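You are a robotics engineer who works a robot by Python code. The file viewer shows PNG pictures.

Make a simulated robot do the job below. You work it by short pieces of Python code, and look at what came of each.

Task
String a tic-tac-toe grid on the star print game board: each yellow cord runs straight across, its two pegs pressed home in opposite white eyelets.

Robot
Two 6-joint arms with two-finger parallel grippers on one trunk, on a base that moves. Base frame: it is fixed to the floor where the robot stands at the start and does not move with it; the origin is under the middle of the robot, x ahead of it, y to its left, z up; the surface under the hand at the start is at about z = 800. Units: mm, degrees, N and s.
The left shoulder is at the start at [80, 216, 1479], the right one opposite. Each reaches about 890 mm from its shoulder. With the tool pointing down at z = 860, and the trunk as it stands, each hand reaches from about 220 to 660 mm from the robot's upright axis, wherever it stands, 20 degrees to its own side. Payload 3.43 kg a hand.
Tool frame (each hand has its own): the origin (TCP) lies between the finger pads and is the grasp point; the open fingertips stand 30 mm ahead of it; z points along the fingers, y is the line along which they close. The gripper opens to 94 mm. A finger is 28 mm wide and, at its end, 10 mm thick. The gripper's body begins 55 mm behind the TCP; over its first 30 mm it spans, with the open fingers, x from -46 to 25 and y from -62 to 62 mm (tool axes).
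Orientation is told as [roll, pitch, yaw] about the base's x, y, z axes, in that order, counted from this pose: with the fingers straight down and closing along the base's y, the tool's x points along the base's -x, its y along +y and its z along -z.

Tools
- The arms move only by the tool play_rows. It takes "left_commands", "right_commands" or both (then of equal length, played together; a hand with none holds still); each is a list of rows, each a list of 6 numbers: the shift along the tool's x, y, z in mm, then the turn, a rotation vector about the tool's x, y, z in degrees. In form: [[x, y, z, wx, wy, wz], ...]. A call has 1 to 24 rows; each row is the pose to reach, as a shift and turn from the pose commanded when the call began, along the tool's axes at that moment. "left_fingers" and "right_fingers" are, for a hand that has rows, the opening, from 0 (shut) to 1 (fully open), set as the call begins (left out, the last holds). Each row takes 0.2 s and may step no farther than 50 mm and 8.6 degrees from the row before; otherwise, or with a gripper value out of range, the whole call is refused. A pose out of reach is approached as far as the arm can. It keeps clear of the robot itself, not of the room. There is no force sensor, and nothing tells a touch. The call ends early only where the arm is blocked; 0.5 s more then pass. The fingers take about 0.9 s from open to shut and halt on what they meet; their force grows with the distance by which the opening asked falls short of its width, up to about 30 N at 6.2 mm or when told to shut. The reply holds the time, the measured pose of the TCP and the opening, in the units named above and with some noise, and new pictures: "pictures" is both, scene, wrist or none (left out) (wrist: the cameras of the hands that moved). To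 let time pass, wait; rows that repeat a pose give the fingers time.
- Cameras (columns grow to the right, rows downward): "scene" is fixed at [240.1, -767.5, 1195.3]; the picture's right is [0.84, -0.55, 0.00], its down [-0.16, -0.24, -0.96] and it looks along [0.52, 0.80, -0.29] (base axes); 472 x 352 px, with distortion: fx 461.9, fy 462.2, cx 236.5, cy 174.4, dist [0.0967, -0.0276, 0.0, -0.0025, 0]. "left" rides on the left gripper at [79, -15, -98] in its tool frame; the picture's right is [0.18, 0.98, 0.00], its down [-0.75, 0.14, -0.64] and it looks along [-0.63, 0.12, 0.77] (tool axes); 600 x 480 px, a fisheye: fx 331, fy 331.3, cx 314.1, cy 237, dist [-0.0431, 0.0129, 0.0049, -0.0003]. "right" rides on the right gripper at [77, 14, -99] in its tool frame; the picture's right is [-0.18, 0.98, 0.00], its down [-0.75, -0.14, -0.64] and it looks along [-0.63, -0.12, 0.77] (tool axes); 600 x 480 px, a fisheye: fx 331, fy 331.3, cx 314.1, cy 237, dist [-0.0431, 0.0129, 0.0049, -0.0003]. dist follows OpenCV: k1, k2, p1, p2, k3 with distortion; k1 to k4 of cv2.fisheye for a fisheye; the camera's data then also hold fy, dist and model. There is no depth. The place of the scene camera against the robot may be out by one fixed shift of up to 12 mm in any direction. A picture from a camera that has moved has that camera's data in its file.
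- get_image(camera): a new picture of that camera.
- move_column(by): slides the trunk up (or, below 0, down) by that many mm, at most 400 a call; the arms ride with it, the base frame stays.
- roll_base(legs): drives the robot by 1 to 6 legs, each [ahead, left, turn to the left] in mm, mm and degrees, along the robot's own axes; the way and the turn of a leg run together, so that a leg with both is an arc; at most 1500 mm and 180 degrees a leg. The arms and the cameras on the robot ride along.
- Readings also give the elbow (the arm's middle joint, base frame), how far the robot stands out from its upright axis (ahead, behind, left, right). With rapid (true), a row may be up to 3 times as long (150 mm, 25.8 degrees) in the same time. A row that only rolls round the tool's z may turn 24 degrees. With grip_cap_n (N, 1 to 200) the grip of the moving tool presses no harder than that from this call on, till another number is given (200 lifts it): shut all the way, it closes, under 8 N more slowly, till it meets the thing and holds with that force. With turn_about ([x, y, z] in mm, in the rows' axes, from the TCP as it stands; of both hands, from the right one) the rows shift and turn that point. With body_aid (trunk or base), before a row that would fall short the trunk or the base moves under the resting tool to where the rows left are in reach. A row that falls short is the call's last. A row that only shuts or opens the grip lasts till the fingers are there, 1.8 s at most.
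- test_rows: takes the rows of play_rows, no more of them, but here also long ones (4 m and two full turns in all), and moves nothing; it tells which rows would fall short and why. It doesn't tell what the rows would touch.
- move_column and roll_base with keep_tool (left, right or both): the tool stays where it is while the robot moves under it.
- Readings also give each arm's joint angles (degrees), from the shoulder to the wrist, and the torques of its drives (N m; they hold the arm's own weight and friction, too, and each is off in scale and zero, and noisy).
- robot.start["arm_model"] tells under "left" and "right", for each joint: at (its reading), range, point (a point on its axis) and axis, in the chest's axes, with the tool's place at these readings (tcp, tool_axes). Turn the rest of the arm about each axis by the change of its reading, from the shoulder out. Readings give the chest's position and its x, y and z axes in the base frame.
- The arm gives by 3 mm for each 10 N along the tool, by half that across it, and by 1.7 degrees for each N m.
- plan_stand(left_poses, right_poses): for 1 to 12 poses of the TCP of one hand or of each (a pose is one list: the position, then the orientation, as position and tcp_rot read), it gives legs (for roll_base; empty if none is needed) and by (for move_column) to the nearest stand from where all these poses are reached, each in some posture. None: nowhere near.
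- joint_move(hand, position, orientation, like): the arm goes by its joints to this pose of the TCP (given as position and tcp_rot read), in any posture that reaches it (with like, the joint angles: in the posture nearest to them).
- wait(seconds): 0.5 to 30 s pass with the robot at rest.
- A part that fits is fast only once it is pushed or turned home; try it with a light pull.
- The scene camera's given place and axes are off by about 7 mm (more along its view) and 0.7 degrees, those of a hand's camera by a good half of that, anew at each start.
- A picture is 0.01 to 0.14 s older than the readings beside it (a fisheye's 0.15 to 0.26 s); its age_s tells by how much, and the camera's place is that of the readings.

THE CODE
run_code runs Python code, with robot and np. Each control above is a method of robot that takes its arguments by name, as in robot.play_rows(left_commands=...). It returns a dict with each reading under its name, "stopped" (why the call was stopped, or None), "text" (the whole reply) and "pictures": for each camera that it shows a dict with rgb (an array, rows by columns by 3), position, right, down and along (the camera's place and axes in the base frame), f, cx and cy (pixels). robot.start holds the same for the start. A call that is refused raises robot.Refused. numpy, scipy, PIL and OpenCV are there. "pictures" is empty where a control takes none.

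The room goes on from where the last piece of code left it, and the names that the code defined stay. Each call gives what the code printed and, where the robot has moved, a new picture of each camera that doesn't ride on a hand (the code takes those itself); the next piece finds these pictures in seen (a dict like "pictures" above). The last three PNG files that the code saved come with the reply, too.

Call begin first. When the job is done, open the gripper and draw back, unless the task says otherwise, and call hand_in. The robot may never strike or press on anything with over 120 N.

Request:
begin()

```text
The code runs in /workdir/runs/start0.
t: 0.0
left_position: [534.2, 344.9, 1025.3]
left_tcp_rot: [0.0, -0.1, 0.0]
left_width: 93.7
left_joint angles: [15.8, 20.6, 0.0, 90.2, 0.0, -110.8, -15.8]
left_joint torques: [-0.42, 13.96, -0.08, 6.91, 0.04, 0.01, -0.05]
left_elbow: [235.2, 260.4, 1154.0]
right_position: [510.4, -120.8, 1025.5]
right_tcp_rot: [0.0, 0.0, 0.0]
right_width: 93.8
right_joint angles: [-12.4, 15.7, 0.0, 97.5, 0.0, -113.2, 12.4]
right_joint torques: [-0.32, 13.51, 0.96, 7.58, 0.25, -0.03, 0.24]
right_elbow: [209.0, -186.8, 1142.1]
trunk travel left (down, up): [-810.0, 30.0]
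robot x, y, heading: [2.1, -2.7, -0.1]
stands out: [582.0, 332.0, 406.0, 304.0]
chest position: [0.3, 1.1, 1477.3]
chest axes: [[1.0, 0.0, -0.0002], [0.0, 1.0, 0.0], [0.0002, 0.0, 1.0]]
at 0 s; pictures: scene
```

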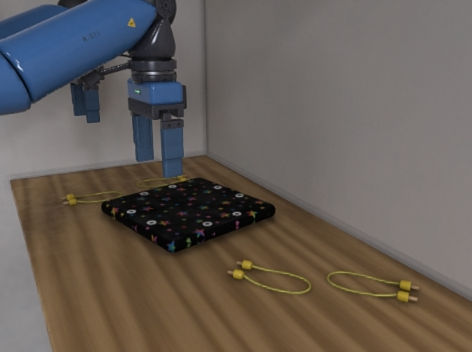

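```python
from PIL import Image
import cv2
print(robot.start.keys())
print(robot.start['arm_model'])
def save(p,name,scale=1):
    im=Image.fromarray(p['rgb'])
    if scale!=1: im=im.resize((int(im.width*scale),int(im.height*scale)),Image.LANCZOS)
    im.save(name)
P={}
for c in ['scene','left','right']:
    r=robot.get_image(camera=c)
    p=r['pictures'][c]; P[c]=p
    print(c,{k:v for k,v in p.items() if k!='rgb'})
    save(p,c+'.png',2)
print(r['text'])
```

```text
dict_keys(['stopped', 'text', 't', 'left_position', 'left_tcp_rot', 'left_width', 'left_joint angles', 'left_joint torques', 'left_elbow', 'right_position', 'right_tcp_rot', 'right_width', 'right_joint angles', 'right_joint torques', 'right_elbow', 'trunk travel left (down, up)', 'robot x, y, heading', 'stands out', 'chest position', 'chest axes', 'pictures', 'arm_model'])
{'left': {'at': [15.78, 20.64, 0.0, 90.21, 0.0, -110.85, -15.78], 'range': [[-107.0, 107.0], [-66.0, 124.0], [0.0, 0.0], [2.0, 147.0], [-164.0, 164.0], [-115.0, 115.0], [-172.0, 172.0]], 'point': [[79.6, 215.6, 102.1], [79.6, 215.6, 0.2], [116.5, 226.0, -101.5], [236.0, 259.7, -325.9], [340.0, 289.1, -324.3], [534.2, 344.0, -247.3], [534.2, 344.0, -317.3]], 'axis': [[-0.0002, 0.0, 1.0], [0.272, -0.9623, 0.0], [0.0, 0.0, 0.0], [0.272, -0.9623, 0.0], [-0.8992, -0.2542, -0.3562], [0.272, -0.9623, 0.0], [-0.0003, -0.0001, 1.0]], 'slides': [False, False, False, False, False, False, False], 'tcp': [534.3, 344.0, -452.3], 'tool_axes': [[-1.0, -0.0001, -0.0003], [-0.0001, 1.0, 0.0001], [0.0003, 0.0001, -1.0]]}, 'right': {'at': [-12.41, 15.71, 0.0, 97.51, 0.0, -113.22, 12.41], 'range': [[-107.0, 107.0], [-66.0, 124.0], [0.0, 0.0], [2.0, 147.0], [-164.0, 164.0], [-115.0, 115.0], [-172.0, 172.0]], 'point': [[79.6, -215.7, 102.1], [79.6, -215.7, 0.2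], [108.4, -209.4, -104.4], [210.3, -186.9, -338.6], [315.8, -163.7, -332.6], [509.6, -121.1, -247.4], [509.6, -121.1, -317.4]], 'axis': [[0.0002, 0.0, -1.0], [0.215, -0.9766, 0.0], [0.0, 0.0, 0.0], [0.215, -0.9766, 0.0], [0.8974, 0.1976, 0.3945], [0.215, -0.9766, 0.0], [0.0002, 0.0, -1.0]], 'slides': [False, False, False, False, False, False, False], 'tcp': [509.6, -121.1, -452.4], 'tool_axes': [[-1.0, 0.0, -0.0002], [0.0, 1.0, 0.0], [0.0002, 0.0, -1.0]]}}
scene {'position': array([ 240.1, -767.5, 1195.3]), 'right': array([ 0.8382, -0.5453,  0.    ]), 'down': array([-0.1593, -0.2448, -0.9564]), 'along': array([ 0.5215,  0.8017, -0.2921]), 'f': 461.9, 'cx': 236.5, 'cy': 174.4, 'fy': 462.2, 'dist': array([ 0.0967, -0.0276,  0.    , -0.0025,  0.    ]), 'model': 'radial', 'age_s': 0.082}
left {'position': array([ 454.8,  329.7, 1123.6]), 'right': array([-0.1845,  0.9828,  0.0014]), 'down': array([0.7537, 0.1405, 0.6419]), 'along': array([ 0.6307,  0.1195, -0.7667]), 'f': 331.0, 'cx': 314.1, 'cy': 237.0, 'fy': 331.3, 'dist': array([-0.0431,  0.0129,  0.0049, -0.0003]), 'model': 'fisheye', 'age_s': 0.183}
right {'position': array([ 433. , -106.9, 1125.1]), 'right': array([1.832e-01, 9.831e-01, 2.000e-04]), 'down': array([ 0.7536, -0.1406,  0.6422]), 'along': array([ 0.6313, -0.1175, -0.7666]), 'f': 331.0, 'cx': 314.1, 'cy': 237.0, 'fy': 331.3, 'dist': array([-0.0431,  0.0129,  0.0049, -0.0003]), 'model': 'fisheye', 'age_s': 0.198}
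taken
at 0 s; pictures: scene.png, left.png, right.png
```

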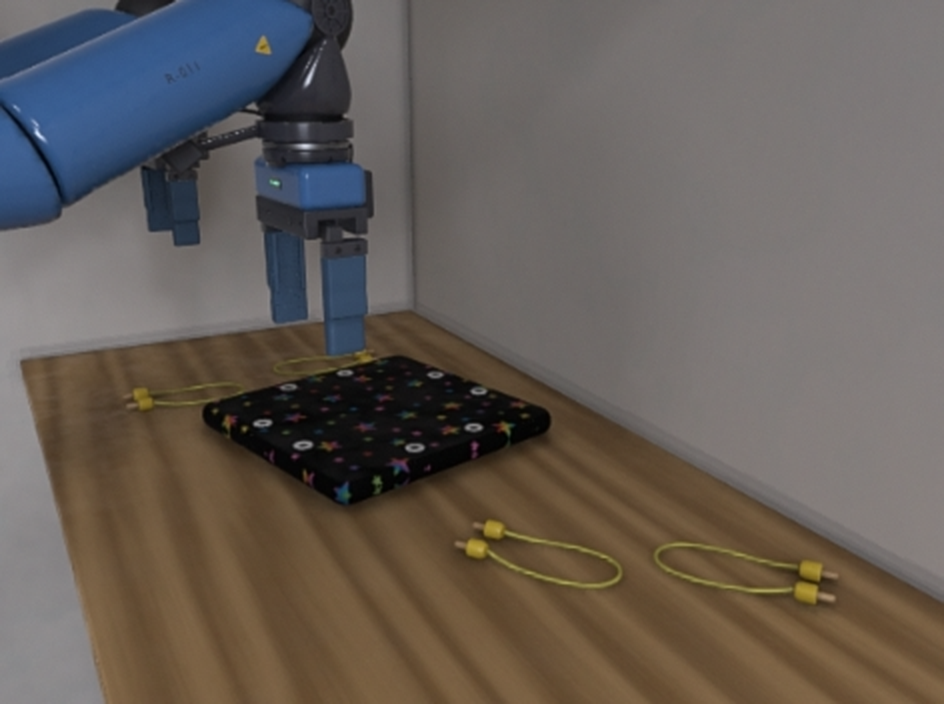

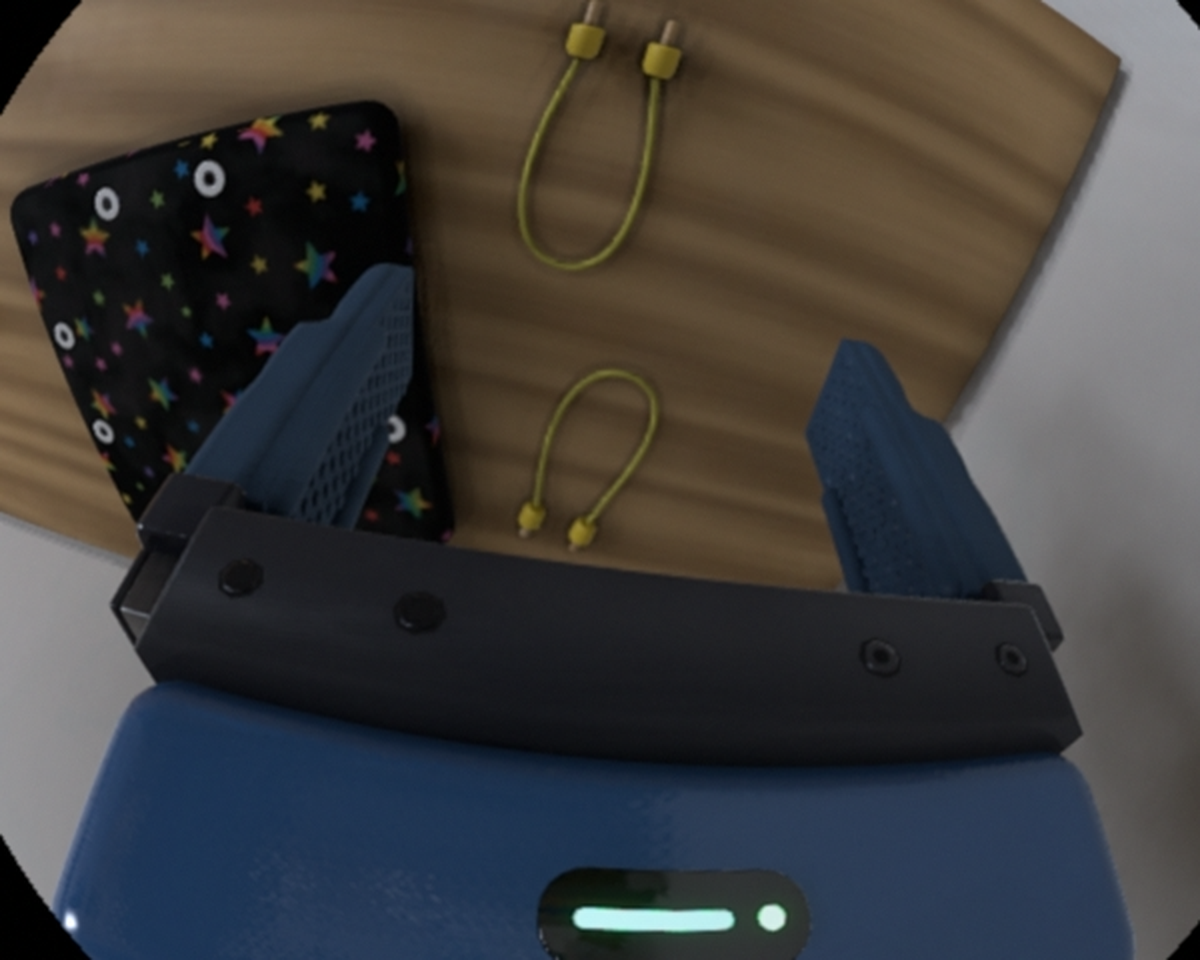

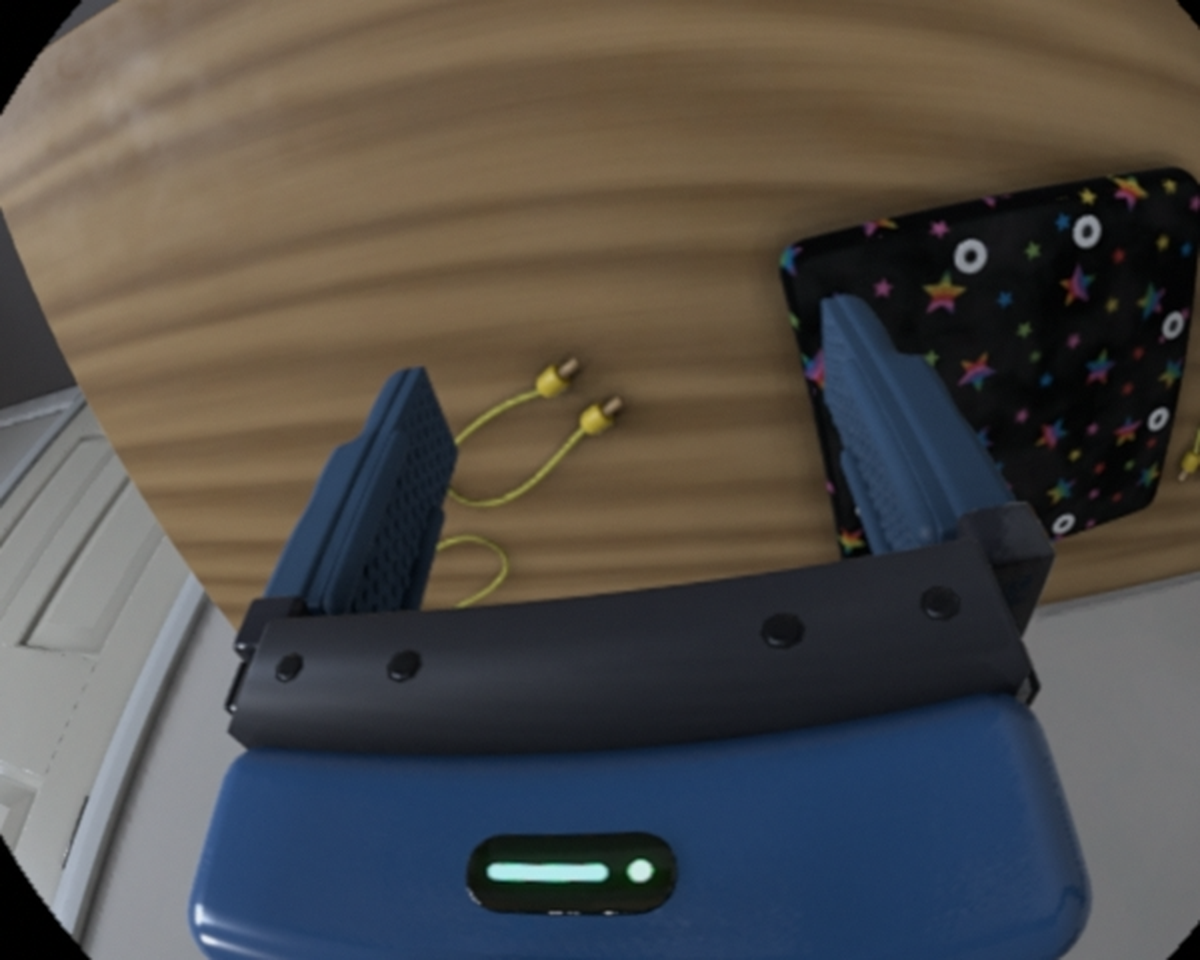

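```python
from scipy.spatial.transform import Rotation as Rot
from scipy.optimize import least_squares
np.set_printoptions(precision=2,suppress=True,linewidth=150)
R0=np.diag([-1.,1,-1])
def rpy2R(rpy): return Rot.from_euler('xyz',rpy,degrees=True).as_matrix()@R0
def R2rpy(R): return Rot.from_matrix(R@R0.T).as_euler('xyz',degrees=True)
def camR(p): return np.stack([p['right'],p['down'],p['along']],1)
def KD(p): return np.array([[p['f'],0,p['cx']],[0,p['fy'],p['cy']],[0,0,1.]]),np.array(p['dist'],float)
def proj_c(p,Xc):
    Xc=np.asarray(Xc,float); x,y,z=Xc[...,0],Xc[...,1],Xc[...,2]; d=p['dist']
    if p['model']=='fisheye':
        r=np.hypot(x,y)+1e-12; th=np.arctan2(r,z)
        td=th*(1+d[0]*th**2+d[1]*th**4+d[2]*th**6+d[3]*th**8)
        u,v=td*x/r,td*y/r
    else:
        a,b=x/z,y/z; r2=a*a+b*b; k=1+d[0]*r2+d[1]*r2**2+d[4]*r2**3
        u=a*k+2*d[2]*a*b+d[3]*(r2+2*a*a); v=b*k+d[2]*(r2+2*b*b)+2*d[3]*a*b
    return np.stack([p['f']*u+p['cx'],p['fy']*v+p['cy']],-1)
def proj(p,X): return proj_c(p,(np.asarray(X,float)-p['position'])@camR(p))
def ray_c(p,uv):
    uv=np.asarray(uv,float); d=p['dist']
    if p['model']=='fisheye':
        a=(uv[0]-p['cx'])/p['f']; b=(uv[1]-p['cy'])/p['fy']; td=np.hypot(a,b)+1e-12; th=td
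        for _ in range(20): th=td/(1+d[0]*th**2+d[1]*th**4+d[2]*th**6+d[3]*th**8)
        return np.array([np.sin(th)*a/td,np.sin(th)*b/td,np.cos(th)])
    K,D=KD(p); q=cv2.undistortPoints(uv.reshape(1,1,2),K,D).ravel(); v=np.array([q[0],q[1],1]); return v/np.linalg.norm(v)
def ray(p,uv): return camR(p)@ray_c(p,uv)
def onz(p,uv,z):
    d=ray(p,uv); return p['position']+d*(z-p['position'][2])/d[2]
def tri(obs):
    A=np.zeros((3,3));b=np.zeros(3)
    for p,uv in obs:
        d=ray(p,uv);M=np.eye(3)-np.outer(d,d);A+=M;b+=M@p['position']
    X=np.linalg.solve(A,b)
    return X,[float(np.round(np.linalg.norm(proj(p,X)-uv),2)) for p,uv in obs]
def ortho(p,z,x0,x1,y0,y1,s=2,grid=50):
    # picture: up=+x, left=+y
    xs=np.arange(x1,x0,-1/s); ys=np.arange(y1,y0,-1/s)
    X,Y=np.meshgrid(xs,ys,indexing='ij'); W=np.stack([X,Y,np.full_like(X,z)],-1)
    uv=proj(p,W).astype(np.float32)
    im=cv2.remap(p['rgb'],uv[...,0],uv[...,1],cv2.INTER_CUBIC)
    if grid:
        for x in np.arange(np.ceil(x0/grid)*grid,x1,grid):
            r=int((x1-x)*s); cv2.line(im,(0,r),(12,r),(255,255,255),1); cv2.putText(im,str(int(x)),(14,r+4),0,0.4,(255,255,255),1)
            for y in np.arange(np.ceil(y0/grid)*grid,y1,grid): cv2.circle(im,(int((y1-y)*s),r),1,(0,255,255),-1)
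        for y in np.arange(np.ceil(y0/grid)*grid,y1,grid):
            c=int((y1-y)*s); cv2.line(im,(c,0),(c,12),(255,255,255),1); cv2.putText(im,str(int(y)),(c-12,24),0,0.4,(255,255,255),1)
    return im
L,Rr,S=P['left'],P['right'],P['scene']
for a,b,c in [((106,203),(970,256),(302,445)),((209,178),(1087,231),(262,423))]:
    f=lambda q:(np.array(q)+.5)/2-.5
    print(tri([(L,f(a)),(Rr,f(b))]),tri([(L,f(a)),(Rr,f(b)),(S,f(c))]))
print(tri([(Rr,f((553,381))),(S,f((476,549)))]),tri([(Rr,f((597,419))),(S,f((494,529)))]))
Image.fromarray(ortho(L,808,350,850,-100,500,1.6)).save('a.png')
Image.fromarray(ortho(Rr,808,350,850,-400,300,1.6)).save('b.png')
Image.fromarray(ortho(S,808,350,900,-450,500,1.2)).save('c.png')
```

```text
(array([560.58,  47.65, 827.95]), [3.72, 4.07]) (array([562.  ,  47.59, 830.06]), [5.68, 2.13, 2.25])
(array([548.43, 126.64, 826.73]), [4.23, 3.96]) (array([549.99, 126.53, 829.58]), [6.73, 2.04, 2.49])
(array([ 620.3 , -185.45,  807.21]), [0.94, 0.69]) (array([ 651.06, -166.44,  807.92]), [1.36, 0.96])
at 0 s; pictures: a.png, b.png, c.png
```

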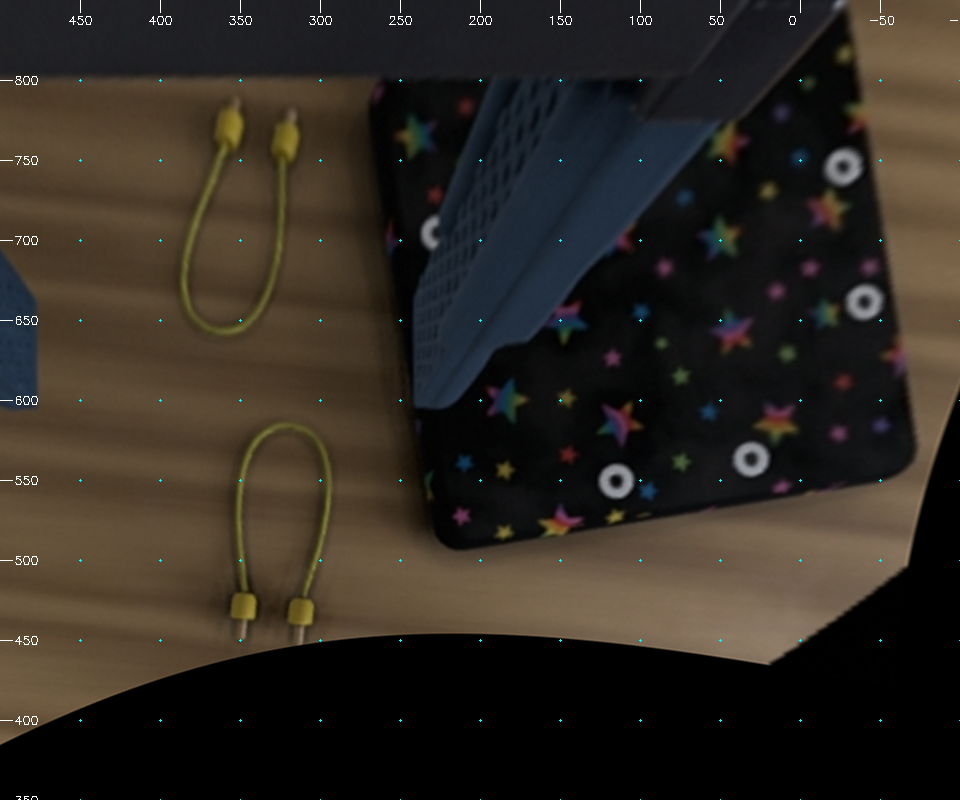

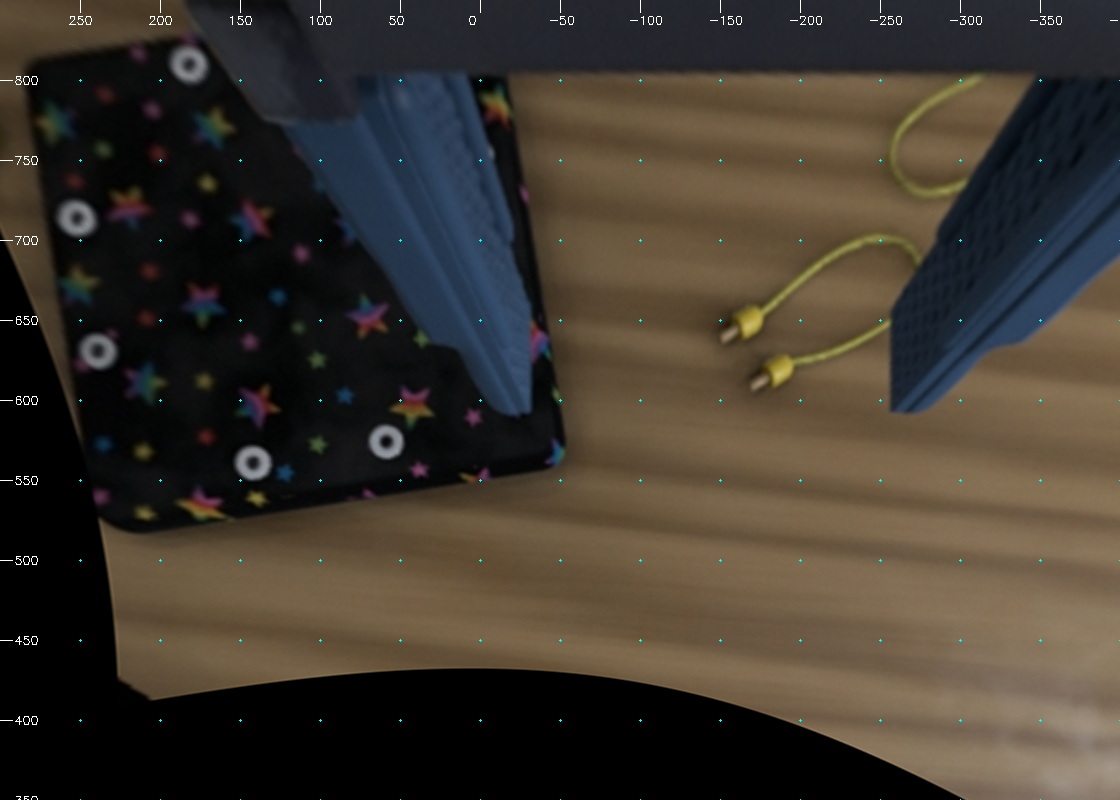

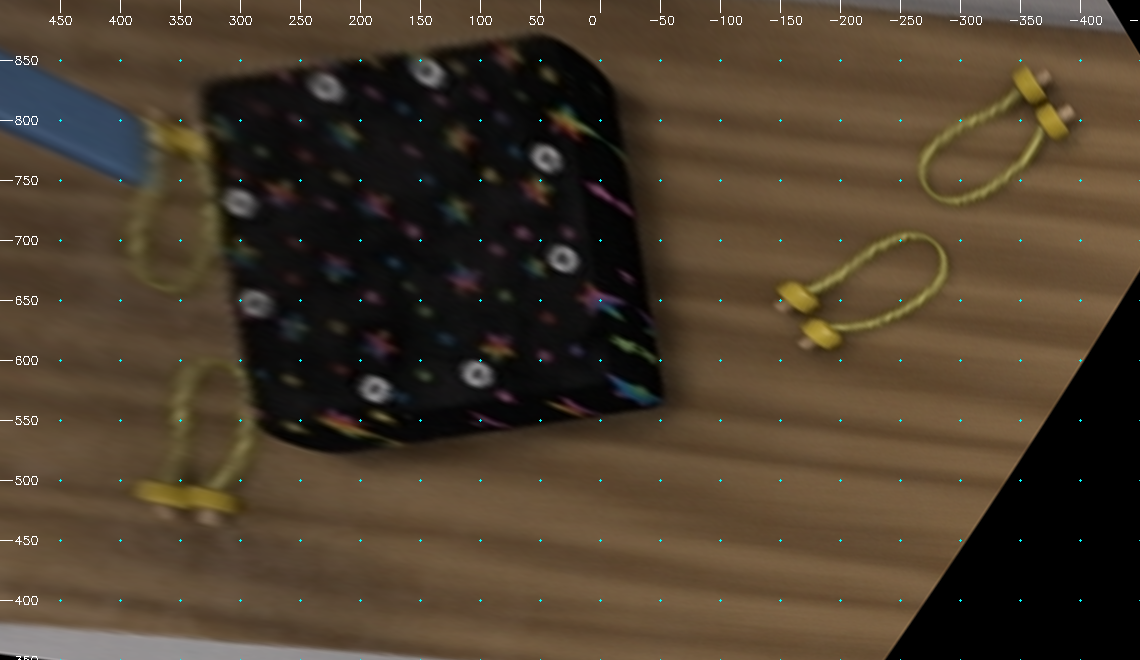

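```python
AM=robot.start['arm_model']
JI=[0,1,3,4,5,6]
def fk(h,q,full=False):
    m=AM[h]; R=np.eye(3); t=np.zeros(3); pts=[]; axs=[]
    for i in JI:
        a=np.array(m['axis'][i]); a=a/np.linalg.norm(a); p=np.array(m['point'][i])
        pts.append(R@p+t); axs.append(R@a)
        Ri=Rot.from_rotvec(a*np.radians(q[i]-m['at'][i])).as_matrix()
        t=R@(p-Ri@p)+t; R=R@Ri
    X=R@np.array(m['tcp'])+t; RR=R@np.array(m['tool_axes']).T
    return (X,RR,np.array(pts),np.array(axs)) if full else (X,RR)
def ik(h,X,R,q0,chest=None,it=60):
    cp,cR=chest if chest is not None else CH()
    Xc=cR.T@(np.array(X)-cp); Rc=cR.T@R; q=np.array(q0,float); rg=np.array(AM[h]['range'])
    for _ in range(it):
        x,r,pts,axs=fk(h,q,True)
        e=np.r_[Xc-x,200*Rot.from_matrix(Rc@r.T).as_rotvec()]
        if np.linalg.norm(e)<0.05: break
        J=np.vstack([np.cross(axs,x-pts).T,200*axs.T])
        dq=np.degrees(J.T@np.linalg.solve(J@J.T+30*np.eye(6),e)); m=np.abs(dq).max()
        if m>20: dq*=20/m
        q[JI]+=dq; q=np.clip(q,rg[:,0],rg[:,1])
    return q,float(np.linalg.norm(e))
ST=dict(robot.start)
def upd(r):
    for k,v in r.items():
        if k!='pictures': ST[k]=v
    return r
def CH(): return np.array(ST['chest position']),np.array(ST['chest axes']).T
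def meas(h): return np.array(ST[h+'_position']),rpy2R(ST[h+'_tcp_rot'])
def jq(h): return np.array(ST[h+'_joint angles'])
for i in range(4):
    r=upd(robot.wait(seconds=0.5)); print(r['left_position'],r['left_tcp_rot'],r['right_position'],r['right_tcp_rot'],r['robot x, y, heading'],r['chest position'],r['right_width'])
    r=robot.get_image(camera='right'); print(r.keys(), r['pictures']['right']['position'],r['pictures']['right']['along']*100)
for h in ['left','right']:
    x,r=fk(h,jq(h)); print(x+CH()[0],R2rpy(r))
```

```text
[534.1, 344.9, 1025.2] [0.0, -0.1, 0.0] [510.4, -120.8, 1025.5] [0.0, 0.0, 0.0] [2.1, -2.7, -0.1] [0.3, 1.1, 1477.3] 93.8
dict_keys(['stopped', 'text', 'taken', 'pictures']) [ 433.  -106.9 1125.1] [ 63.12 -11.77 -76.66]
[534.1, 344.9, 1025.3] [0.0, -0.1, 0.0] [510.4, -120.8, 1025.5] [0.0, 0.0, 0.0] [2.1, -2.7, -0.1] [0.3, 1.1, 1477.3] 93.8
dict_keys(['stopped', 'text', 'taken', 'pictures']) [ 433.  -106.9 1125.1] [ 63.13 -11.75 -76.66]
[534.2, 344.9, 1025.3] [0.0, -0.1, 0.0] [510.4, -120.8, 1025.5] [0.0, 0.0, 0.0] [2.1, -2.7, -0.1] [0.3, 1.1, 1477.3] 93.8
dict_keys(['stopped', 'text', 'taken', 'pictures']) [ 433.  -106.9 1125.1] [ 63.13 -11.75 -76.66]
[534.2, 344.9, 1025.3] [0.0, -0.1, 0.0] [510.4, -120.8, 1025.5] [0.0, 0.0, 0.0] [2.1, -2.7, -0.1] [0.3, 1.1, 1477.3] 93.8
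dict_keys(['stopped', 'text', 'taken', 'pictures']) [ 433.  -106.9 1125.1] [ 63.13 -11.75 -76.66]
[ 534.4   345.22 1024.62] [ 0.01 -0.02  0.01]
[ 509.89 -120.08 1024.77] [-0.   -0.01  0.  ]
at 2 s; pictures: scene
```

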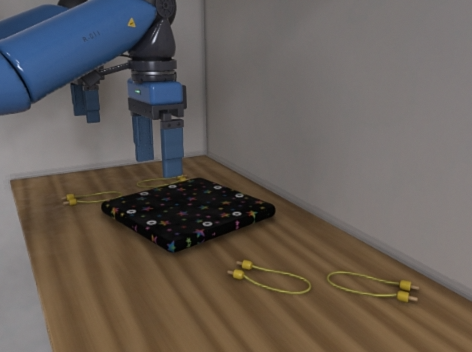

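```python
CMD={h:meas(h) for h in ['left','right']}
def path(X0,Ra,X1,Rb,step=30,astep=6,about=None):
    rv=Rot.from_matrix(Ra.T@Rb).as_rotvec(); about=np.zeros(3) if about is None else np.array(about,float)
    P0=X0+Ra@about; P1=X1+Rb@about
    n=max(1,int(np.ceil(max((np.linalg.norm(P1-P0)+np.linalg.norm(rv)*np.linalg.norm(about))/step,np.degrees(np.linalg.norm(rv))/astep)-1e-6)))
    out=[]
    for i in range(1,n+1):
        R=Ra@Rot.from_rotvec(rv*i/n).as_matrix(); out.append((P0+(P1-P0)*i/n-R@about,R))
    return out
def rows_of(h,poses):
    X0,Ra=CMD[h]
    return [[float(v) for v in np.r_[Ra.T@(X-X0),np.degrees(Rot.from_matrix(Ra.T@R).as_rotvec())]] for X,R in poses]
def play(h,poses,fingers=None,cap=None,verbose=True):
    for k in range(0,len(poses),22):
        ch=poses[k:k+22]; kw={h+'_commands':rows_of(h,ch)}
        if fingers is not None and k==0: kw[h+'_fingers']=float(fingers)
        if cap is not None and k==0: kw['grip_cap_n']=cap
        r=upd(robot.play_rows(**kw))
        if r['stopped']:
            print('STOPPED',r['stopped']); print(r['text']); CMD[h]=meas(h); raise RuntimeError('stopped')
        CMD[h]=ch[-1]
    if verbose: rep(h)
    return r
def rep(h):
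    X,R=meas(h); print(h,'t',ST['t'],'pos',X,'rpy',ST[h+'_tcp_rot'],'err',X-CMD[h][0],'aerr',np.degrees(Rot.from_matrix(R@CMD[h][1].T).as_rotvec()),'w',ST[h+'_width'],'q',np.round(jq(h)[JI]).astype(int))
def check(h,poses,chest=None,q=None):
    q=jq(h) if q is None else q; worst=0
    for X,R in poses:
        q,e=ik(h,X,R,q,chest); worst=max(worst,e)
    return q,worst
def move(h,X=None,R=None,step=30,astep=6,about=None,fingers=None,cap=None,verbose=True):
    X0,Ra=CMD[h]; X=X0 if X is None else np.array(X,float); R=Ra if R is None else R
    ps=path(X0,Ra,X,R,step,astep,about)
    q,e=check(h,ps)
    if e>1: raise RuntimeError(f'own IK says out of reach {e:.1f} {q}')
    return play(h,ps,fingers,cap,verbose)
def grip(h,mm,cap=None,verbose=True):
    return play(h,[CMD[h]],fingers=np.clip(mm/94,0,1),cap=cap,verbose=verbose)
SHOTS=[]
def shot(h,settle=True):
    if settle: upd(robot.wait(seconds=0.5))
    p=dict(robot.get_image(camera=h)['pictures'][h]); p['h']=h
    if h!='scene': p['tool']=meas(h); p['w']=ST[h+'_width']
    p['id']=len(SHOTS); SHOTS.append(p); return p
def sheet(ps,name,cols=2,scale=1):
    ims=[p['rgb'] if isinstance(p,dict) else p for p in ps]
    H=max(i.shape[0] for i in ims);W=max(i.shape[1] for i in ims); rows=(len(ims)+cols-1)//cols
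    o=np.zeros((H*rows,W*cols,3),np.uint8)
    for k,i in enumerate(ims): o[(k//cols)*H:(k//cols)*H+i.shape[0],(k%cols)*W:(k%cols)*W+i.shape[1]]=i
    im=Image.fromarray(o)
    if scale!=1: im=im.resize((int(im.width*scale),int(im.height*scale)),Image.LANCZOS)
    im.save(name)
CAL={'left':[],'right':[]}
for X,rpy in [([560,60,960],[0,0,0]),([650,90,980],[0,-30,0]),([600,40,940],[0,-20,30]),([600,120,940],[0,-20,-30])]:
    move('right',X,rpy2R(rpy)); CAL['right'].append(shot('right'))
sheet(CAL['right'],'a.png')
```

```text
right t 4.0 pos [558.4  59.4 959.8] rpy [-0.1, 0.1, 0.0] err [-1.6 -0.6 -0.2] aerr [-0.1  0.1  0. ] w 93.8 q [-30  34  56   0 -90  30]
right t 6.1 pos [649.3  91.7 980.6] rpy [0.2, -30.2, -0.1] err [-0.7  1.7  0.6] aerr [ 0.17 -0.2   0.  ] w 93.8 q [-33  36  52 -18 -63  38]
right t 8.1 pos [599.5  40.6 940.1] rpy [-0.2, -19.9, 30.0] err [-0.5  0.6  0.1] aerr [-0.21 -0.01 -0.07] w 93.8 q [-26  26  64   1 -70  -4]
right t 11.2 pos [599.9 120.3 941.3] rpy [0.0, -20.1, -30.2] err [-0.1  0.3  1.3] aerr [-0.05 -0.09 -0.2 ] w 93.8 q [-39  52  17 -21 -63  78]
at 12 s; pictures: scene, a.png
```

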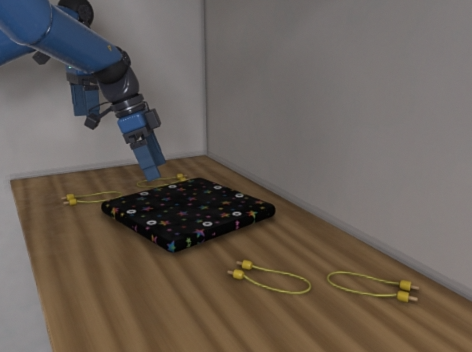

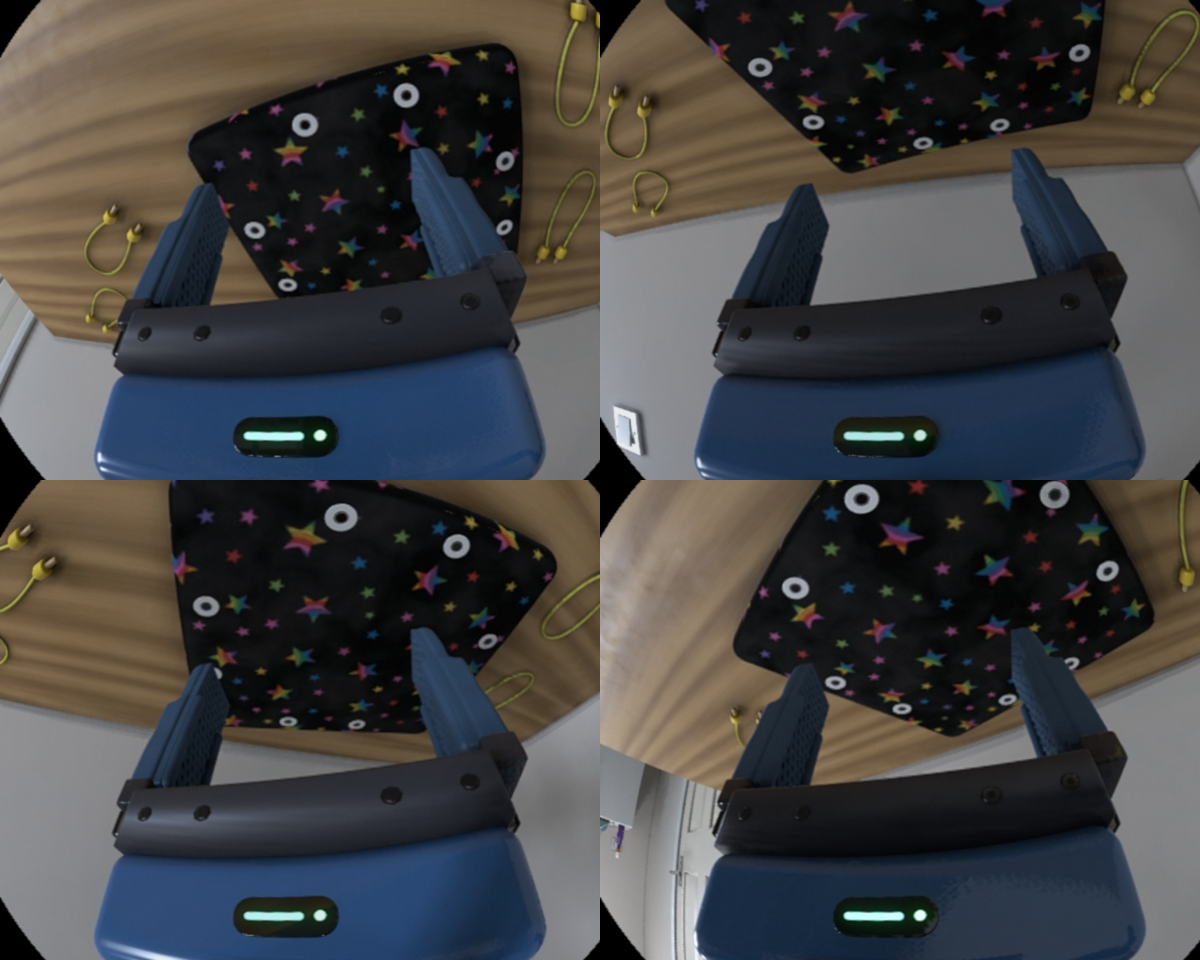

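```python
move('right',[600,0,1060],rpy2R([0,-20,0]))
move('left',[540,480,1150],rpy2R([0,-30,15]))
def column(by,**k):
    r=upd(robot.move_column(by=by,**k)); print(r['stopped'],r['chest position'],r['left_position'],r['right_position'],r['left_elbow'],r['right_elbow'],r['stands out'])
    if not k:
        for h in CMD: CMD[h]=(CMD[h][0]+[0,0,by],CMD[h][1])
    for h in CMD: rep(h)
column(-110)
new=[]
for X,rpy in [([640,60,940],[0,5,0]),([640,60,930],[0,0,60]),([630,-10,940],[0,0,100]),([620,0,950],[0,-15,90]),([620,100,940],[0,0,-60]),([600,120,950],[0,0,-110])]:
    try:
        move('right',X,rpy2R(rpy)); new.append(shot('right'))
    except RuntimeError as e: print(X,rpy,e)
CAL['right']+=new
sheet(new,'a.png',cols=3)
```

```text
right t 13.7 pos [ 601.7    0.4 1059.4] rpy [0.2, -19.9, 0.0] err [ 1.7  0.4 -0.6] aerr [0.19 0.1  0.07] w 93.8 q [-25  26  86  -8 -94  24]
left t 15.6 pos [ 541.2  481.5 1151.1] rpy [0.1, -29.8, 15.2] err [1.2 1.5 1.1] aerr [0.03 0.22 0.25] w 93.7 q [  33   21  108    9 -101  -14]
None [-0.4, 0.8, 1369.7] [542.7, 481.3, 1041.6] [599.5, -0.0, 949.7] [218.9, 306.7, 1047.1] [251.6, -130.2, 1057.4] [623.0, 332.0, 544.0, 309.0]
left t 17.5 pos [ 542.7  481.3 1041.6] rpy [0.2, -29.8, 15.1] err [2.7 1.3 1.6] aerr [0.12 0.24 0.2 ] w 93.7 q [  33   21  108    9 -101  -14]
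right t 17.5 pos [599.5  -0.  949.7] rpy [0.2, -19.9, -0.1] err [-0.5 -0.  -0.3] aerr [ 0.19  0.1  -0.03] w 93.8 q [-26  26  86  -8 -94  24]
right t 19.0 pos [639.9  60.  938.8] rpy [0.0, 5.2, -0.3] err [-0.1  0.  -1.2] aerr [ 0.   0.2 -0.3] w 93.8 q [-25  58  27   2 -89  26]
right t 22.1 pos [639.8  59.5 929.6] rpy [0.1, 0.2, 60.2] err [-0.2 -0.5 -0.4] aerr [-0.12  0.19  0.2 ] w 93.8 q [-26  52  37   0 -89 -34]
right t 24.4 pos [630.2  -8.3 939.7] rpy [-0.2, -0.4, 99.9] err [ 0.2  1.7 -0.3] aerr [ 0.43 -0.13 -0.1 ] w 93.8 q [ -20   41   59    0 -100  -79]
right t 26.1 pos [618.5   0.3 947.9] rpy [-0.1, -15.1, 89.8] err [-1.5  0.3 -2.1] aerr [ 0.1  -0.1  -0.23] w 93.8 q [ -17   37   68   15 -100  -70]
right t 32.6 pos [620.2 100.5 937.6] rpy [0.0, -0.2, -59.9] err [ 0.2  0.5 -2.4] aerr [-0.17 -0.1   0.1 ] w 93.8 q [-30  52  40   0 -91  90]
right t 35.4 pos [599.8 119.3 948.9] rpy [0.0, -0.1, -110.0] err [-0.2 -0.7 -1.1] aerr [-0.09  0.03 -0.  ] w 93.8 q [-33  50  46   0 -95 143]
at 36 s; pictures: scene, a.png
```

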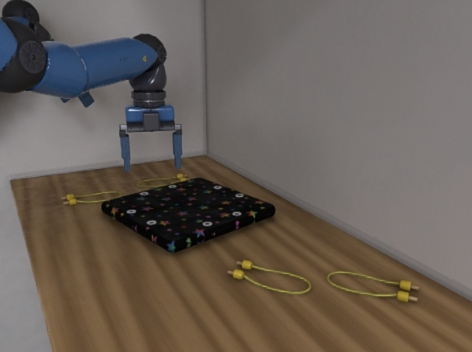

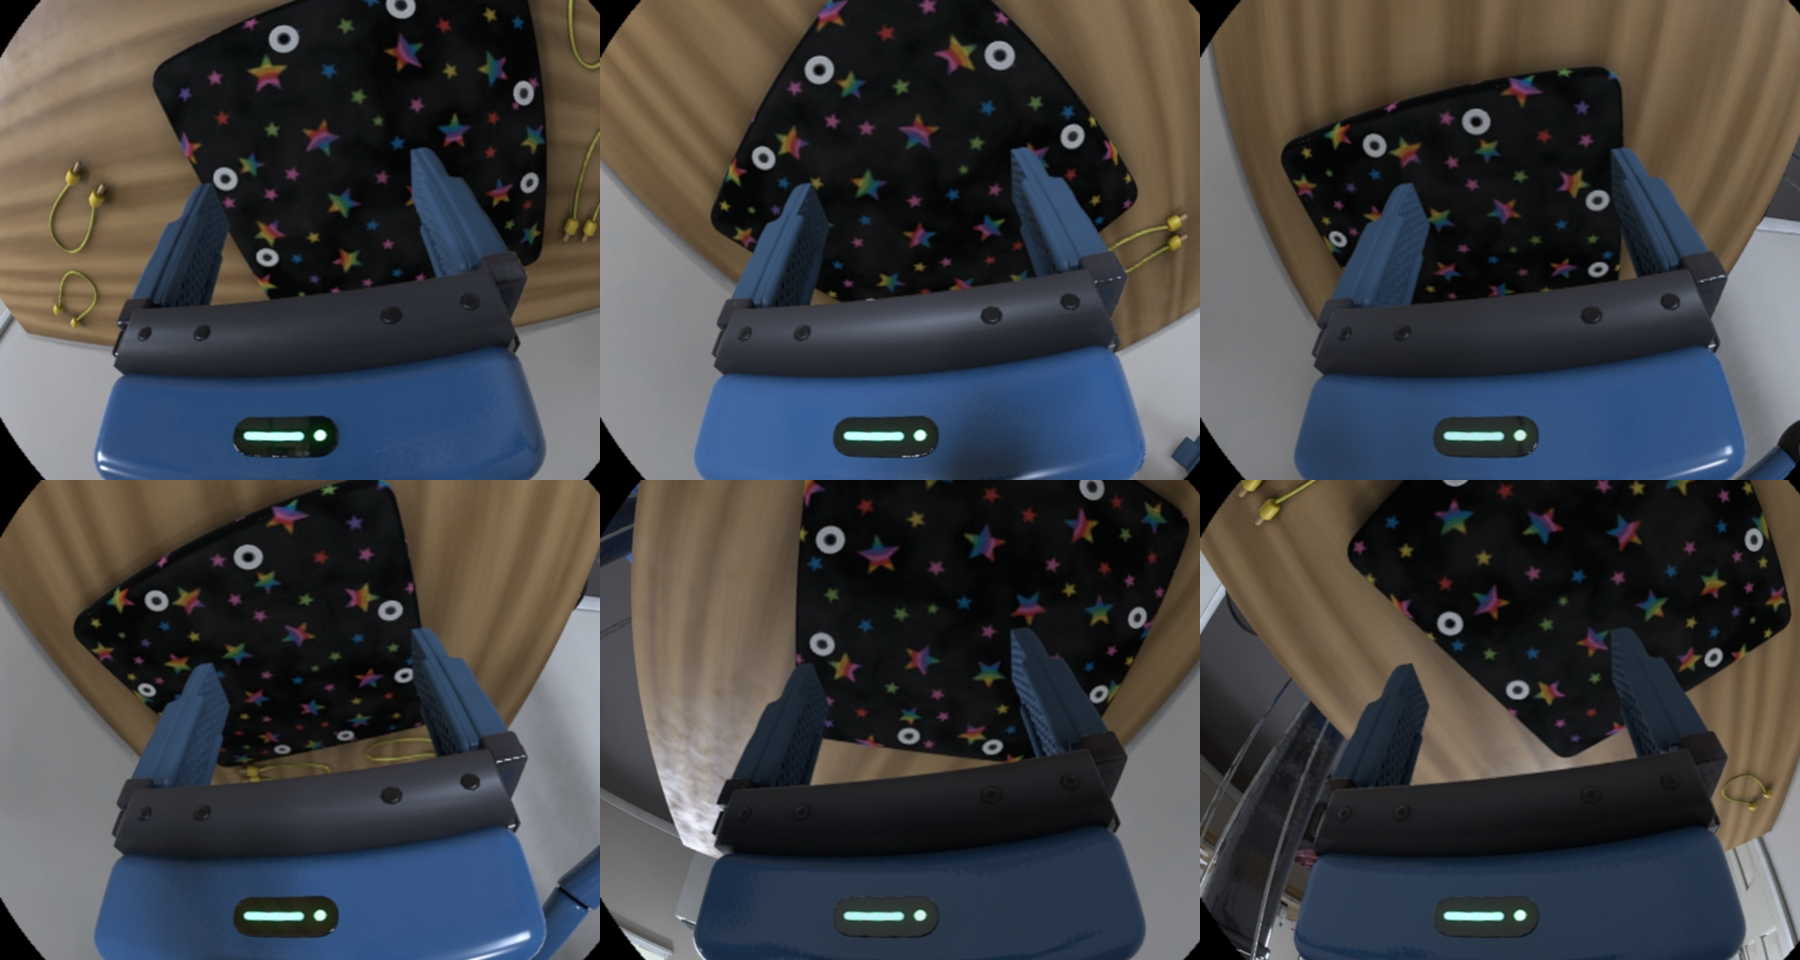

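```python
# eyelets: F=front,K=back,L=left,R=right
EY={'F1':[561,48,828],'F2':[549,127,828],'K1':[798,85,828],'K2':[786,164,828],'R1':[652,-19,828],'R2':[731,-7,828],'L1':[615,218,828],'L2':[694,230,828]}
EY={k:np.array(v,float) for k,v in EY.items()}
HE={'left':np.zeros(6),'right':np.zeros(6)}
def fix(p,he=None):
    # correction in the camera's own frame: shift, rotvec(deg)
    if p['h']=='scene' and 'scene' not in HE: return p
    he=HE[p['h']] if he is None else he
    q=dict(p); C=camR(p); q['position']=p['position']+C@he[:3]; C2=C@Rot.from_rotvec(np.radians(he[3:6])).as_matrix()
    q['right'],q['down'],q['along']=C2[:,0],C2[:,1],C2[:,2]; return q
def patch(p,c,half=25,s=5,u=(0,-1,0),v=(-1,0,0)):
    g=(np.arange(2*half*s+1)-half*s)/s; A,B=np.meshgrid(g,g)
    W=np.array(c)+A[...,None]*np.array(u)+B[...,None]*np.array(v)
    uv=proj(p,W).astype(np.float32)
    return cv2.remap(p['rgb'],uv[...,0],uv[...,1],cv2.INTER_CUBIC),W
def find_ring(p,c,half=24):
    s=5; im,W=patch(p,c,half,s); g=im.min(2).astype(float)
    if g.max()<60: return None
    th=(np.percentile(g,98)+np.percentile(g,20))/2
    m=(g>th).astype(np.uint8); cs,hi=cv2.findContours(m,cv2.RETR_CCOMP,cv2.CHAIN_APPROX_NONE)
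    for i,cn in enumerate(cs):
        if hi[0][i][3]!=-1 or len(cn)<150: continue
        pts=cn[:,0,:].astype(float); A=np.c_[2*pts,np.ones(len(pts))]; sol=np.linalg.lstsq(A,(pts**2).sum(1),rcond=None)[0]
        r=np.sqrt(sol[2]+sol[:2]@sol[:2]); res=np.linalg.norm(pts-sol[:2],axis=1)-r
        if 8<r/s<12.5 and res.std()/s<0.33:
            X=np.array(c)+(sol[0]/s-half)*np.array([0,-1,0])+(sol[1]/s-half)*np.array([-1,0,0])
            ri=None
            if hi[0][i][2]!=-1: ri=np.sqrt(cv2.contourArea(cs[hi[0][i][2]])/np.pi)/s
            return proj(p,X),r/s,ri,X
    return None
def ring_obs(ps,names=None):
    o=[]
    for p in ps:
        q=fix(p)
        for k,c in EY.items():
            if names and k not in names: continue
            uv=proj(q,c)
            if not(10<uv[0]<590 and 10<uv[1]<470): continue
            f=find_ring(q,c)
            if f: o.append((p,k,f[0],f[1],f[2]))
    return o
def bundle(obs,fit_he=True):
    ks=sorted(set(o[1] for o in obs)); hs=sorted(set(o[0]['h'] for o in obs)) if fit_he else []
    x0=np.r_[np.concatenate([EY[k] for k in ks]),np.concatenate([HE[h] for h in hs]) if hs else []]
    def f(x):
        r=[]
        for o in obs:
            h=o[0]['h']; he=x[3*len(ks)+6*hs.index(h):][:6] if h in hs else None
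            r.append(proj(fix(o[0],he),x[3*ks.index(o[1]):][:3])-o[2])
        return np.concatenate(r)
    s=least_squares(f,x0,loss='soft_l1',f_scale=0.5); r=f(s.x)
    cov=np.linalg.pinv(s.jac.T@s.jac)*r.var(); sd=np.sqrt(np.diag(cov))
    print('n',len(obs),'rms',r.std(),'max',np.abs(r).max())
    for i,k in enumerate(ks): EY[k]=s.x[3*i:3*i+3]; print(k,EY[k],sd[3*i:3*i+3])
    for i,h in enumerate(hs): HE[h]=s.x[3*len(ks)+6*i:][:6]; print(h,HE[h],sd[3*len(ks)+6*i:][:6])
    return r.reshape(-1,2)
for it in range(2):
    obs=ring_obs(CAL['right']); r=bundle(obs)
for o,e in zip(obs,r): print(o[0]['id'],o[1],round(o[3],2),o[4] and round(o[4],2),e)
```

```text
n 49 rms 0.684847354244087 max 2.8478590877895726
F1 [564.75  51.37 830.74] [0.4  0.39 1.14]
F2 [551.85 129.75 830.  ] [0.42 0.41 1.06]
K1 [799.91  90.73 832.33] [0.9  0.53 1.14]
K2 [785.5  168.67 833.3 ] [2.83 0.75 2.86]
L1 [617.62 222.17 828.86] [0.89 1.47 2.01]
L2 [695.78 234.65 830.24] [1.47 1.15 1.55]
R1 [655.96 -13.86 831.48] [0.4  0.55 1.16]
R2 [734.37  -0.77 831.87] [0.56 0.54 1.16]
right [ 0.47  0.89 -7.72 -0.39  0.08 -0.35] [0.92 1.03 0.9  0.22 0.19 0.12]
n 50 rms 0.6854973608778083 max 2.971930710956883
F1 [564.73  51.37 830.73] [0.4  0.39 1.15]
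F2 [551.84 129.76 829.98] [0.42 0.41 1.04]
K1 [799.93  90.71 832.38] [0.9  0.52 1.12]
K2 [785.42 168.65 833.43] [2.81 0.74 2.82]
L1 [617.4  221.47 829.78] [0.73 0.7  1.07]
L2 [695.84 234.68 830.25] [1.48 1.15 1.56]
R1 [655.96 -13.9  831.48] [0.4  0.55 1.15]
R2 [734.37  -0.81 831.91] [0.56 0.53 1.12]
right [ 0.44  0.75 -7.81 -0.43  0.08 -0.34] [0.84 1.   0.85 0.2  0.18 0.12]
0 F1 9.62 4.0 [0.58 1.15]
0 F2 9.68 4.01 [0.18 1.11]
0 R1 9.71 3.82 [0.8  0.82]
0 R2 9.9 3.7 [0.89 0.67]
0 L1 9.95 3.69 [-0.33  0.71]
0 L2 9.98 3.75 [-0.09  0.32]
1 K1 10.01 3.69 [0.01 0.14]
1 K2 9.86 3.7 [-0.17  0.3 ]
1 R1 9.71 4.01 [-0.28 -0.35]
1 R2 9.86 3.73 [-0.12 -0.35]
1 L2 9.86 3.76 [-0.94 -0.47]
2 F1 9.59 4.05 [1.11 0.98]
2 F2 9.72 3.96 [0.52 0.58]
2 R1 9.64 3.93 [1.47 0.55]
2 L1 10.08 3.74 [ 0.27 -0.1 ]
3 F1 9.61 3.98 [-0.74  0.32]
3 F2 9.59 4.06 [-0.81 -0.08]
3 K1 9.96 3.37 [0.47 1.07]
3 R1 9.82 3.73 [-0.23  0.36]
3 R2 10.01 3.37 [0.14 0.54]
3 L1 9.73 4.11 [ 0.03 -0.17]
3 L2 9.76 3.82 [0.67 0.13]
4 F1 9.51 4.14 [-0.11 -0.09]
4 R1 9.55 3.96 [0.17 0.38]
4 R2 9.71 3.79 [0.57 0.47]
4 L1 9.88 3.96 [-0.02 -0.02]
4 L2 9.87 3.7 [ 0.23 -0.24]
5 F1 9.54 4.1 [-0.3  -0.02]
5 F2 9.75 3.9 [-0.77 -0.32]
5 R1 9.48 4.07 [-0.62  0.45]
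5 R2 9.61 3.86 [-0.57  1.12]
6 F1 9.81 3.95 [-0.24 -2.16]
6 F2 10.05 3.72 [-0.34 -2.97]
6 K1 9.88 3.81 [ 0.23 -0.43]
6 R1 9.62 4.04 [ 0.3  -1.26]
6 R2 9.71 3.87 [ 0.15 -0.74]
7 F1 9.74 3.89 [ 0.12 -1.14]
7 K1 10.06 3.68 [ 0.32 -0.22]
7 R1 9.61 4.04 [ 0.49 -0.62]
7 R2 9.74 3.89 [ 0.18 -0.33]
8 F1 9.64 3.95 [-0.34 -1.38]
8 F2 9.61 4.12 [-0.09 -1.44]
8 K1 9.8 3.73 [ 0.14 -0.42]
8 K2 9.7 3.82 [-0.07 -0.26]
8 R1 9.73 3.83 [-0.48 -1.24]
8 R2 9.85 3.73 [-0.43 -0.99]
9 F1 9.66 3.96 [-0.35  0.08]
9 F2 9.72 4.01 [-0.16  0.28]
9 K1 9.68 3.9 [0.14 0.23]
9 R2 9.75 3.84 [-0.68  0.36]
at 36 s; pictures: none, as the robot has not moved
```

```python
for p in CAL['right']:
    X,R=p['tool']; print(p['id'],R.T@(p['position']-X),np.degrees(Rot.from_matrix(R.T@camR(p)).as_rotvec()))
names=list(EY)
def board_local(a,b): return {'F1':[-a,-b,0],'F2':[-a,b,0],'K1':[a,-b,0],'K2':[a,b,0],'R1':[-b,-a,0],'R2':[b,-a,0],'L1':[-b,a,0],'L2':[b,a,0]}
def board_pts(B):
    Rz=Rot.from_euler('z',B[3],degrees=True); return {k:np.array(B[:3])+Rz.apply(v) for k,v in board_local(B[4],B[5]).items()}
def fix2(p,he,d):
    q=fix(p,he); X=p['tool'][0]; Rd=Rot.from_rotvec(np.radians(d[3:])).as_matrix()
    q['position']=X+d[:3]+Rd@(q['position']-X)
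    for k in ['right','down','along']: q[k]=Rd@q[k]
    return q
def bundle2(obs,B0,sp=0.7,sa=0.12,spx=0.2):
    ids=sorted(set(o[0]['id'] for o in obs)); hs=sorted(set(o[0]['h'] for o in obs))
    x0=np.r_[B0,np.concatenate([HE[h] for h in hs]),np.zeros(6*len(ids))]; n0=6+6*len(hs)
    def f(x):
        bp=board_pts(x[:6]); r=[]; cams={}
        for o in obs:
            p=o[0]
            if p['id'] not in cams: cams[p['id']]=fix2(p,x[6+6*hs.index(p['h']):][:6],x[n0+6*ids.index(p['id']):][:6])
            r.append((proj(cams[p['id']],bp[o[1]])-o[2])/spx)
        r.append((x[n0:].reshape(-1,6)/[sp,sp,sp,sa,sa,sa]).ravel())
        r.append((x[6:n0].reshape(-1,6)/[4,4,5,.5,.5,.5]).ravel())
        return np.concatenate(r)
    s=least_squares(f,x0); r=f(s.x)[:2*len(obs)]*spx; sd=np.sqrt(np.diag(np.linalg.inv(s.jac.T@s.jac)))
    print('rms',r.std(),'max',abs(r).max(),'board',s.x[:6],sd[:6])
    for i,h in enumerate(hs): HE[h]=s.x[6+6*i:][:6]; print(h,HE[h],sd[6+6*i:][:6])
    for i,k in enumerate(ids): print(k,s.x[n0+6*i:][:6])
    return s.x[:6]
B=bundle2(obs,[675,110,830,9.4,120,40])
```

```text
0 [ 76.9  14.1 -99.8] [-28.91 -34.86  96.03]
1 [ 76.    14.34 -99.03] [-28.78 -34.78  96.1 ]
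2 [ 78.35  14.29 -99.46] [-28.95 -35.05  95.99]
3 [ 76.98  13.93 -98.02] [-28.77 -34.9   96.02]
4 [ 77.71  13.81 -99.26] [-28.99 -34.92  95.95]
5 [ 76.15  13.81 -99.41] [-28.94 -34.89  96.19]
6 [ 78.28  14.25 -99.47] [-29.05 -34.96  95.96]
7 [  77.06   13.02 -100.65] [-29.   -35.02  95.97]
8 [  77.13   14.   -100.1 ] [-29.15 -34.93  95.99]
9 [ 79.09  15.66 -99.74] [-29.09 -34.97  96.09]
rms 0.07158026035069337 max 0.20308749641861823 board [676.25 110.04 829.86   9.04 119.48  39.81] [0.4  0.38 1.41 0.19 0.67 0.22]
right [ 1.02  1.06 -6.98 -0.14 -0.13 -0.07] [0.53 0.92 1.15 0.06 0.14 0.13]
0 [ 1.05  0.65  0.16  0.02 -0.08  0.  ]
1 [ 0.21 -0.93 -0.86 -0.05 -0.04 -0.08]
2 [ 0.13  0.64  0.14  0.09  0.02 -0.01]
3 [-0.52  0.01  0.86  0.02 -0.04  0.02]
4 [ 0.28  0.19  0.59 -0.01  0.01  0.05]
5 [ 0.33 -0.02  0.61 -0.02 -0.03  0.02]
6 [-0.33 -0.58 -0.9  -0.07  0.    0.05]
7 [-0.24 -0.5  -0.31 -0.02  0.06 -0.02]
8 [-0.35  0.62 -0.23  0.04  0.04 -0.08]
9 [-0.55 -0.08 -0.07  0.03  0.08  0.07]
at 36 s; pictures: none, as the robot has not moved
```

```python
MT={'right':(np.array([77.3,14.1,-99.4]),Rot.from_rotvec(np.radians([-28.96,-34.93,96.03])).as_matrix())}
def from_tool(p):
    q=dict(p); X,R=p['tool']; t,C=MT[p['h']]; q['position']=X+R@t; C=R@C
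    q['right'],q['down'],q['along']=C[:,0],C[:,1],C[:,2]; return q
obsT=[(from_tool(o[0]),)+o[1:] for o in obs]
he0=HE['right'].copy()
B2=bundle2(obsT,B)
HE['right']=he0
print(ST['text'])
```

```text
rms 0.07356687421921092 max 0.17616145120589977 board [675.56 110.31 829.27   9.2  119.67  39.87] [0.4  0.38 1.41 0.19 0.67 0.22]
right [ 0.71  0.64 -7.3  -0.11 -0.02 -0.18] [0.53 0.92 1.15 0.06 0.14 0.13]
0 [ 0.98  0.52  0.2   0.01 -0.05  0.01]
1 [ 0.63 -0.57 -1.03  0.02  0.04 -0.09]
2 [-0.77  0.28 -0.07  0.08  0.04 -0.01]
3 [-0.75 -0.67 -0.6   0.03  0.07 -0.01]
4 [-0.15  0.06  0.29 -0.05  0.02  0.13]
5 [ 0.72  1.04  0.39  0.05 -0.02 -0.1 ]
6 [-0.92 -0.92 -0.82 -0.04  0.01  0.1 ]
7 [ 0.39 -0.06  0.95  0.04 -0.01 -0.02]
8 [-0.39  0.02  0.56 -0.03 -0.01 -0.04]
9 [ 0.25  0.31  0.13 -0.    0.01  0.06]
t: 35.9
left_position: [543.6, 480.6, 1041.8]
left_tcp_rot: [0.2, -29.8, 15.1]
left_width: 93.7
left_joint angles: [33.2, 21.3, 0.0, 108.2, 8.8, -100.7, -14.2]
left_joint torques: [-0.38, 13.84, -0.02, 6.92, 0.18, 0.74, -0.02]
left_elbow: [217.4, 306.4, 1045.7]
right_position: [600.2, 119.4, 948.5]
right_tcp_rot: [0.0, -0.1, -109.9]
right_width: 93.8
right_joint angles: [-32.9, 49.6, 0.0, 45.5, -0.1, -95.2, 142.7]
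right_joint torques: [-0.31, 21.49, 0.86, 7.79, 0.26, 0.06, 0.27]
right_elbow: [332.7, -53.6, 1166.6]
trunk travel left (down, up): [-700.0, 140.0]
robot x, y, heading: [2.1, -2.7, -0.1]
stands out: [664.0, 332.0, 544.0, 312.0]
chest position: [1.0, 1.3, 1369.3]
chest axes: [[1.0, 0.0, -0.0003], [0.0, 1.0, -0.0002], [0.0003, 0.0002, 1.0]]
at 36 s; pictures: none, as the robot has not moved
```

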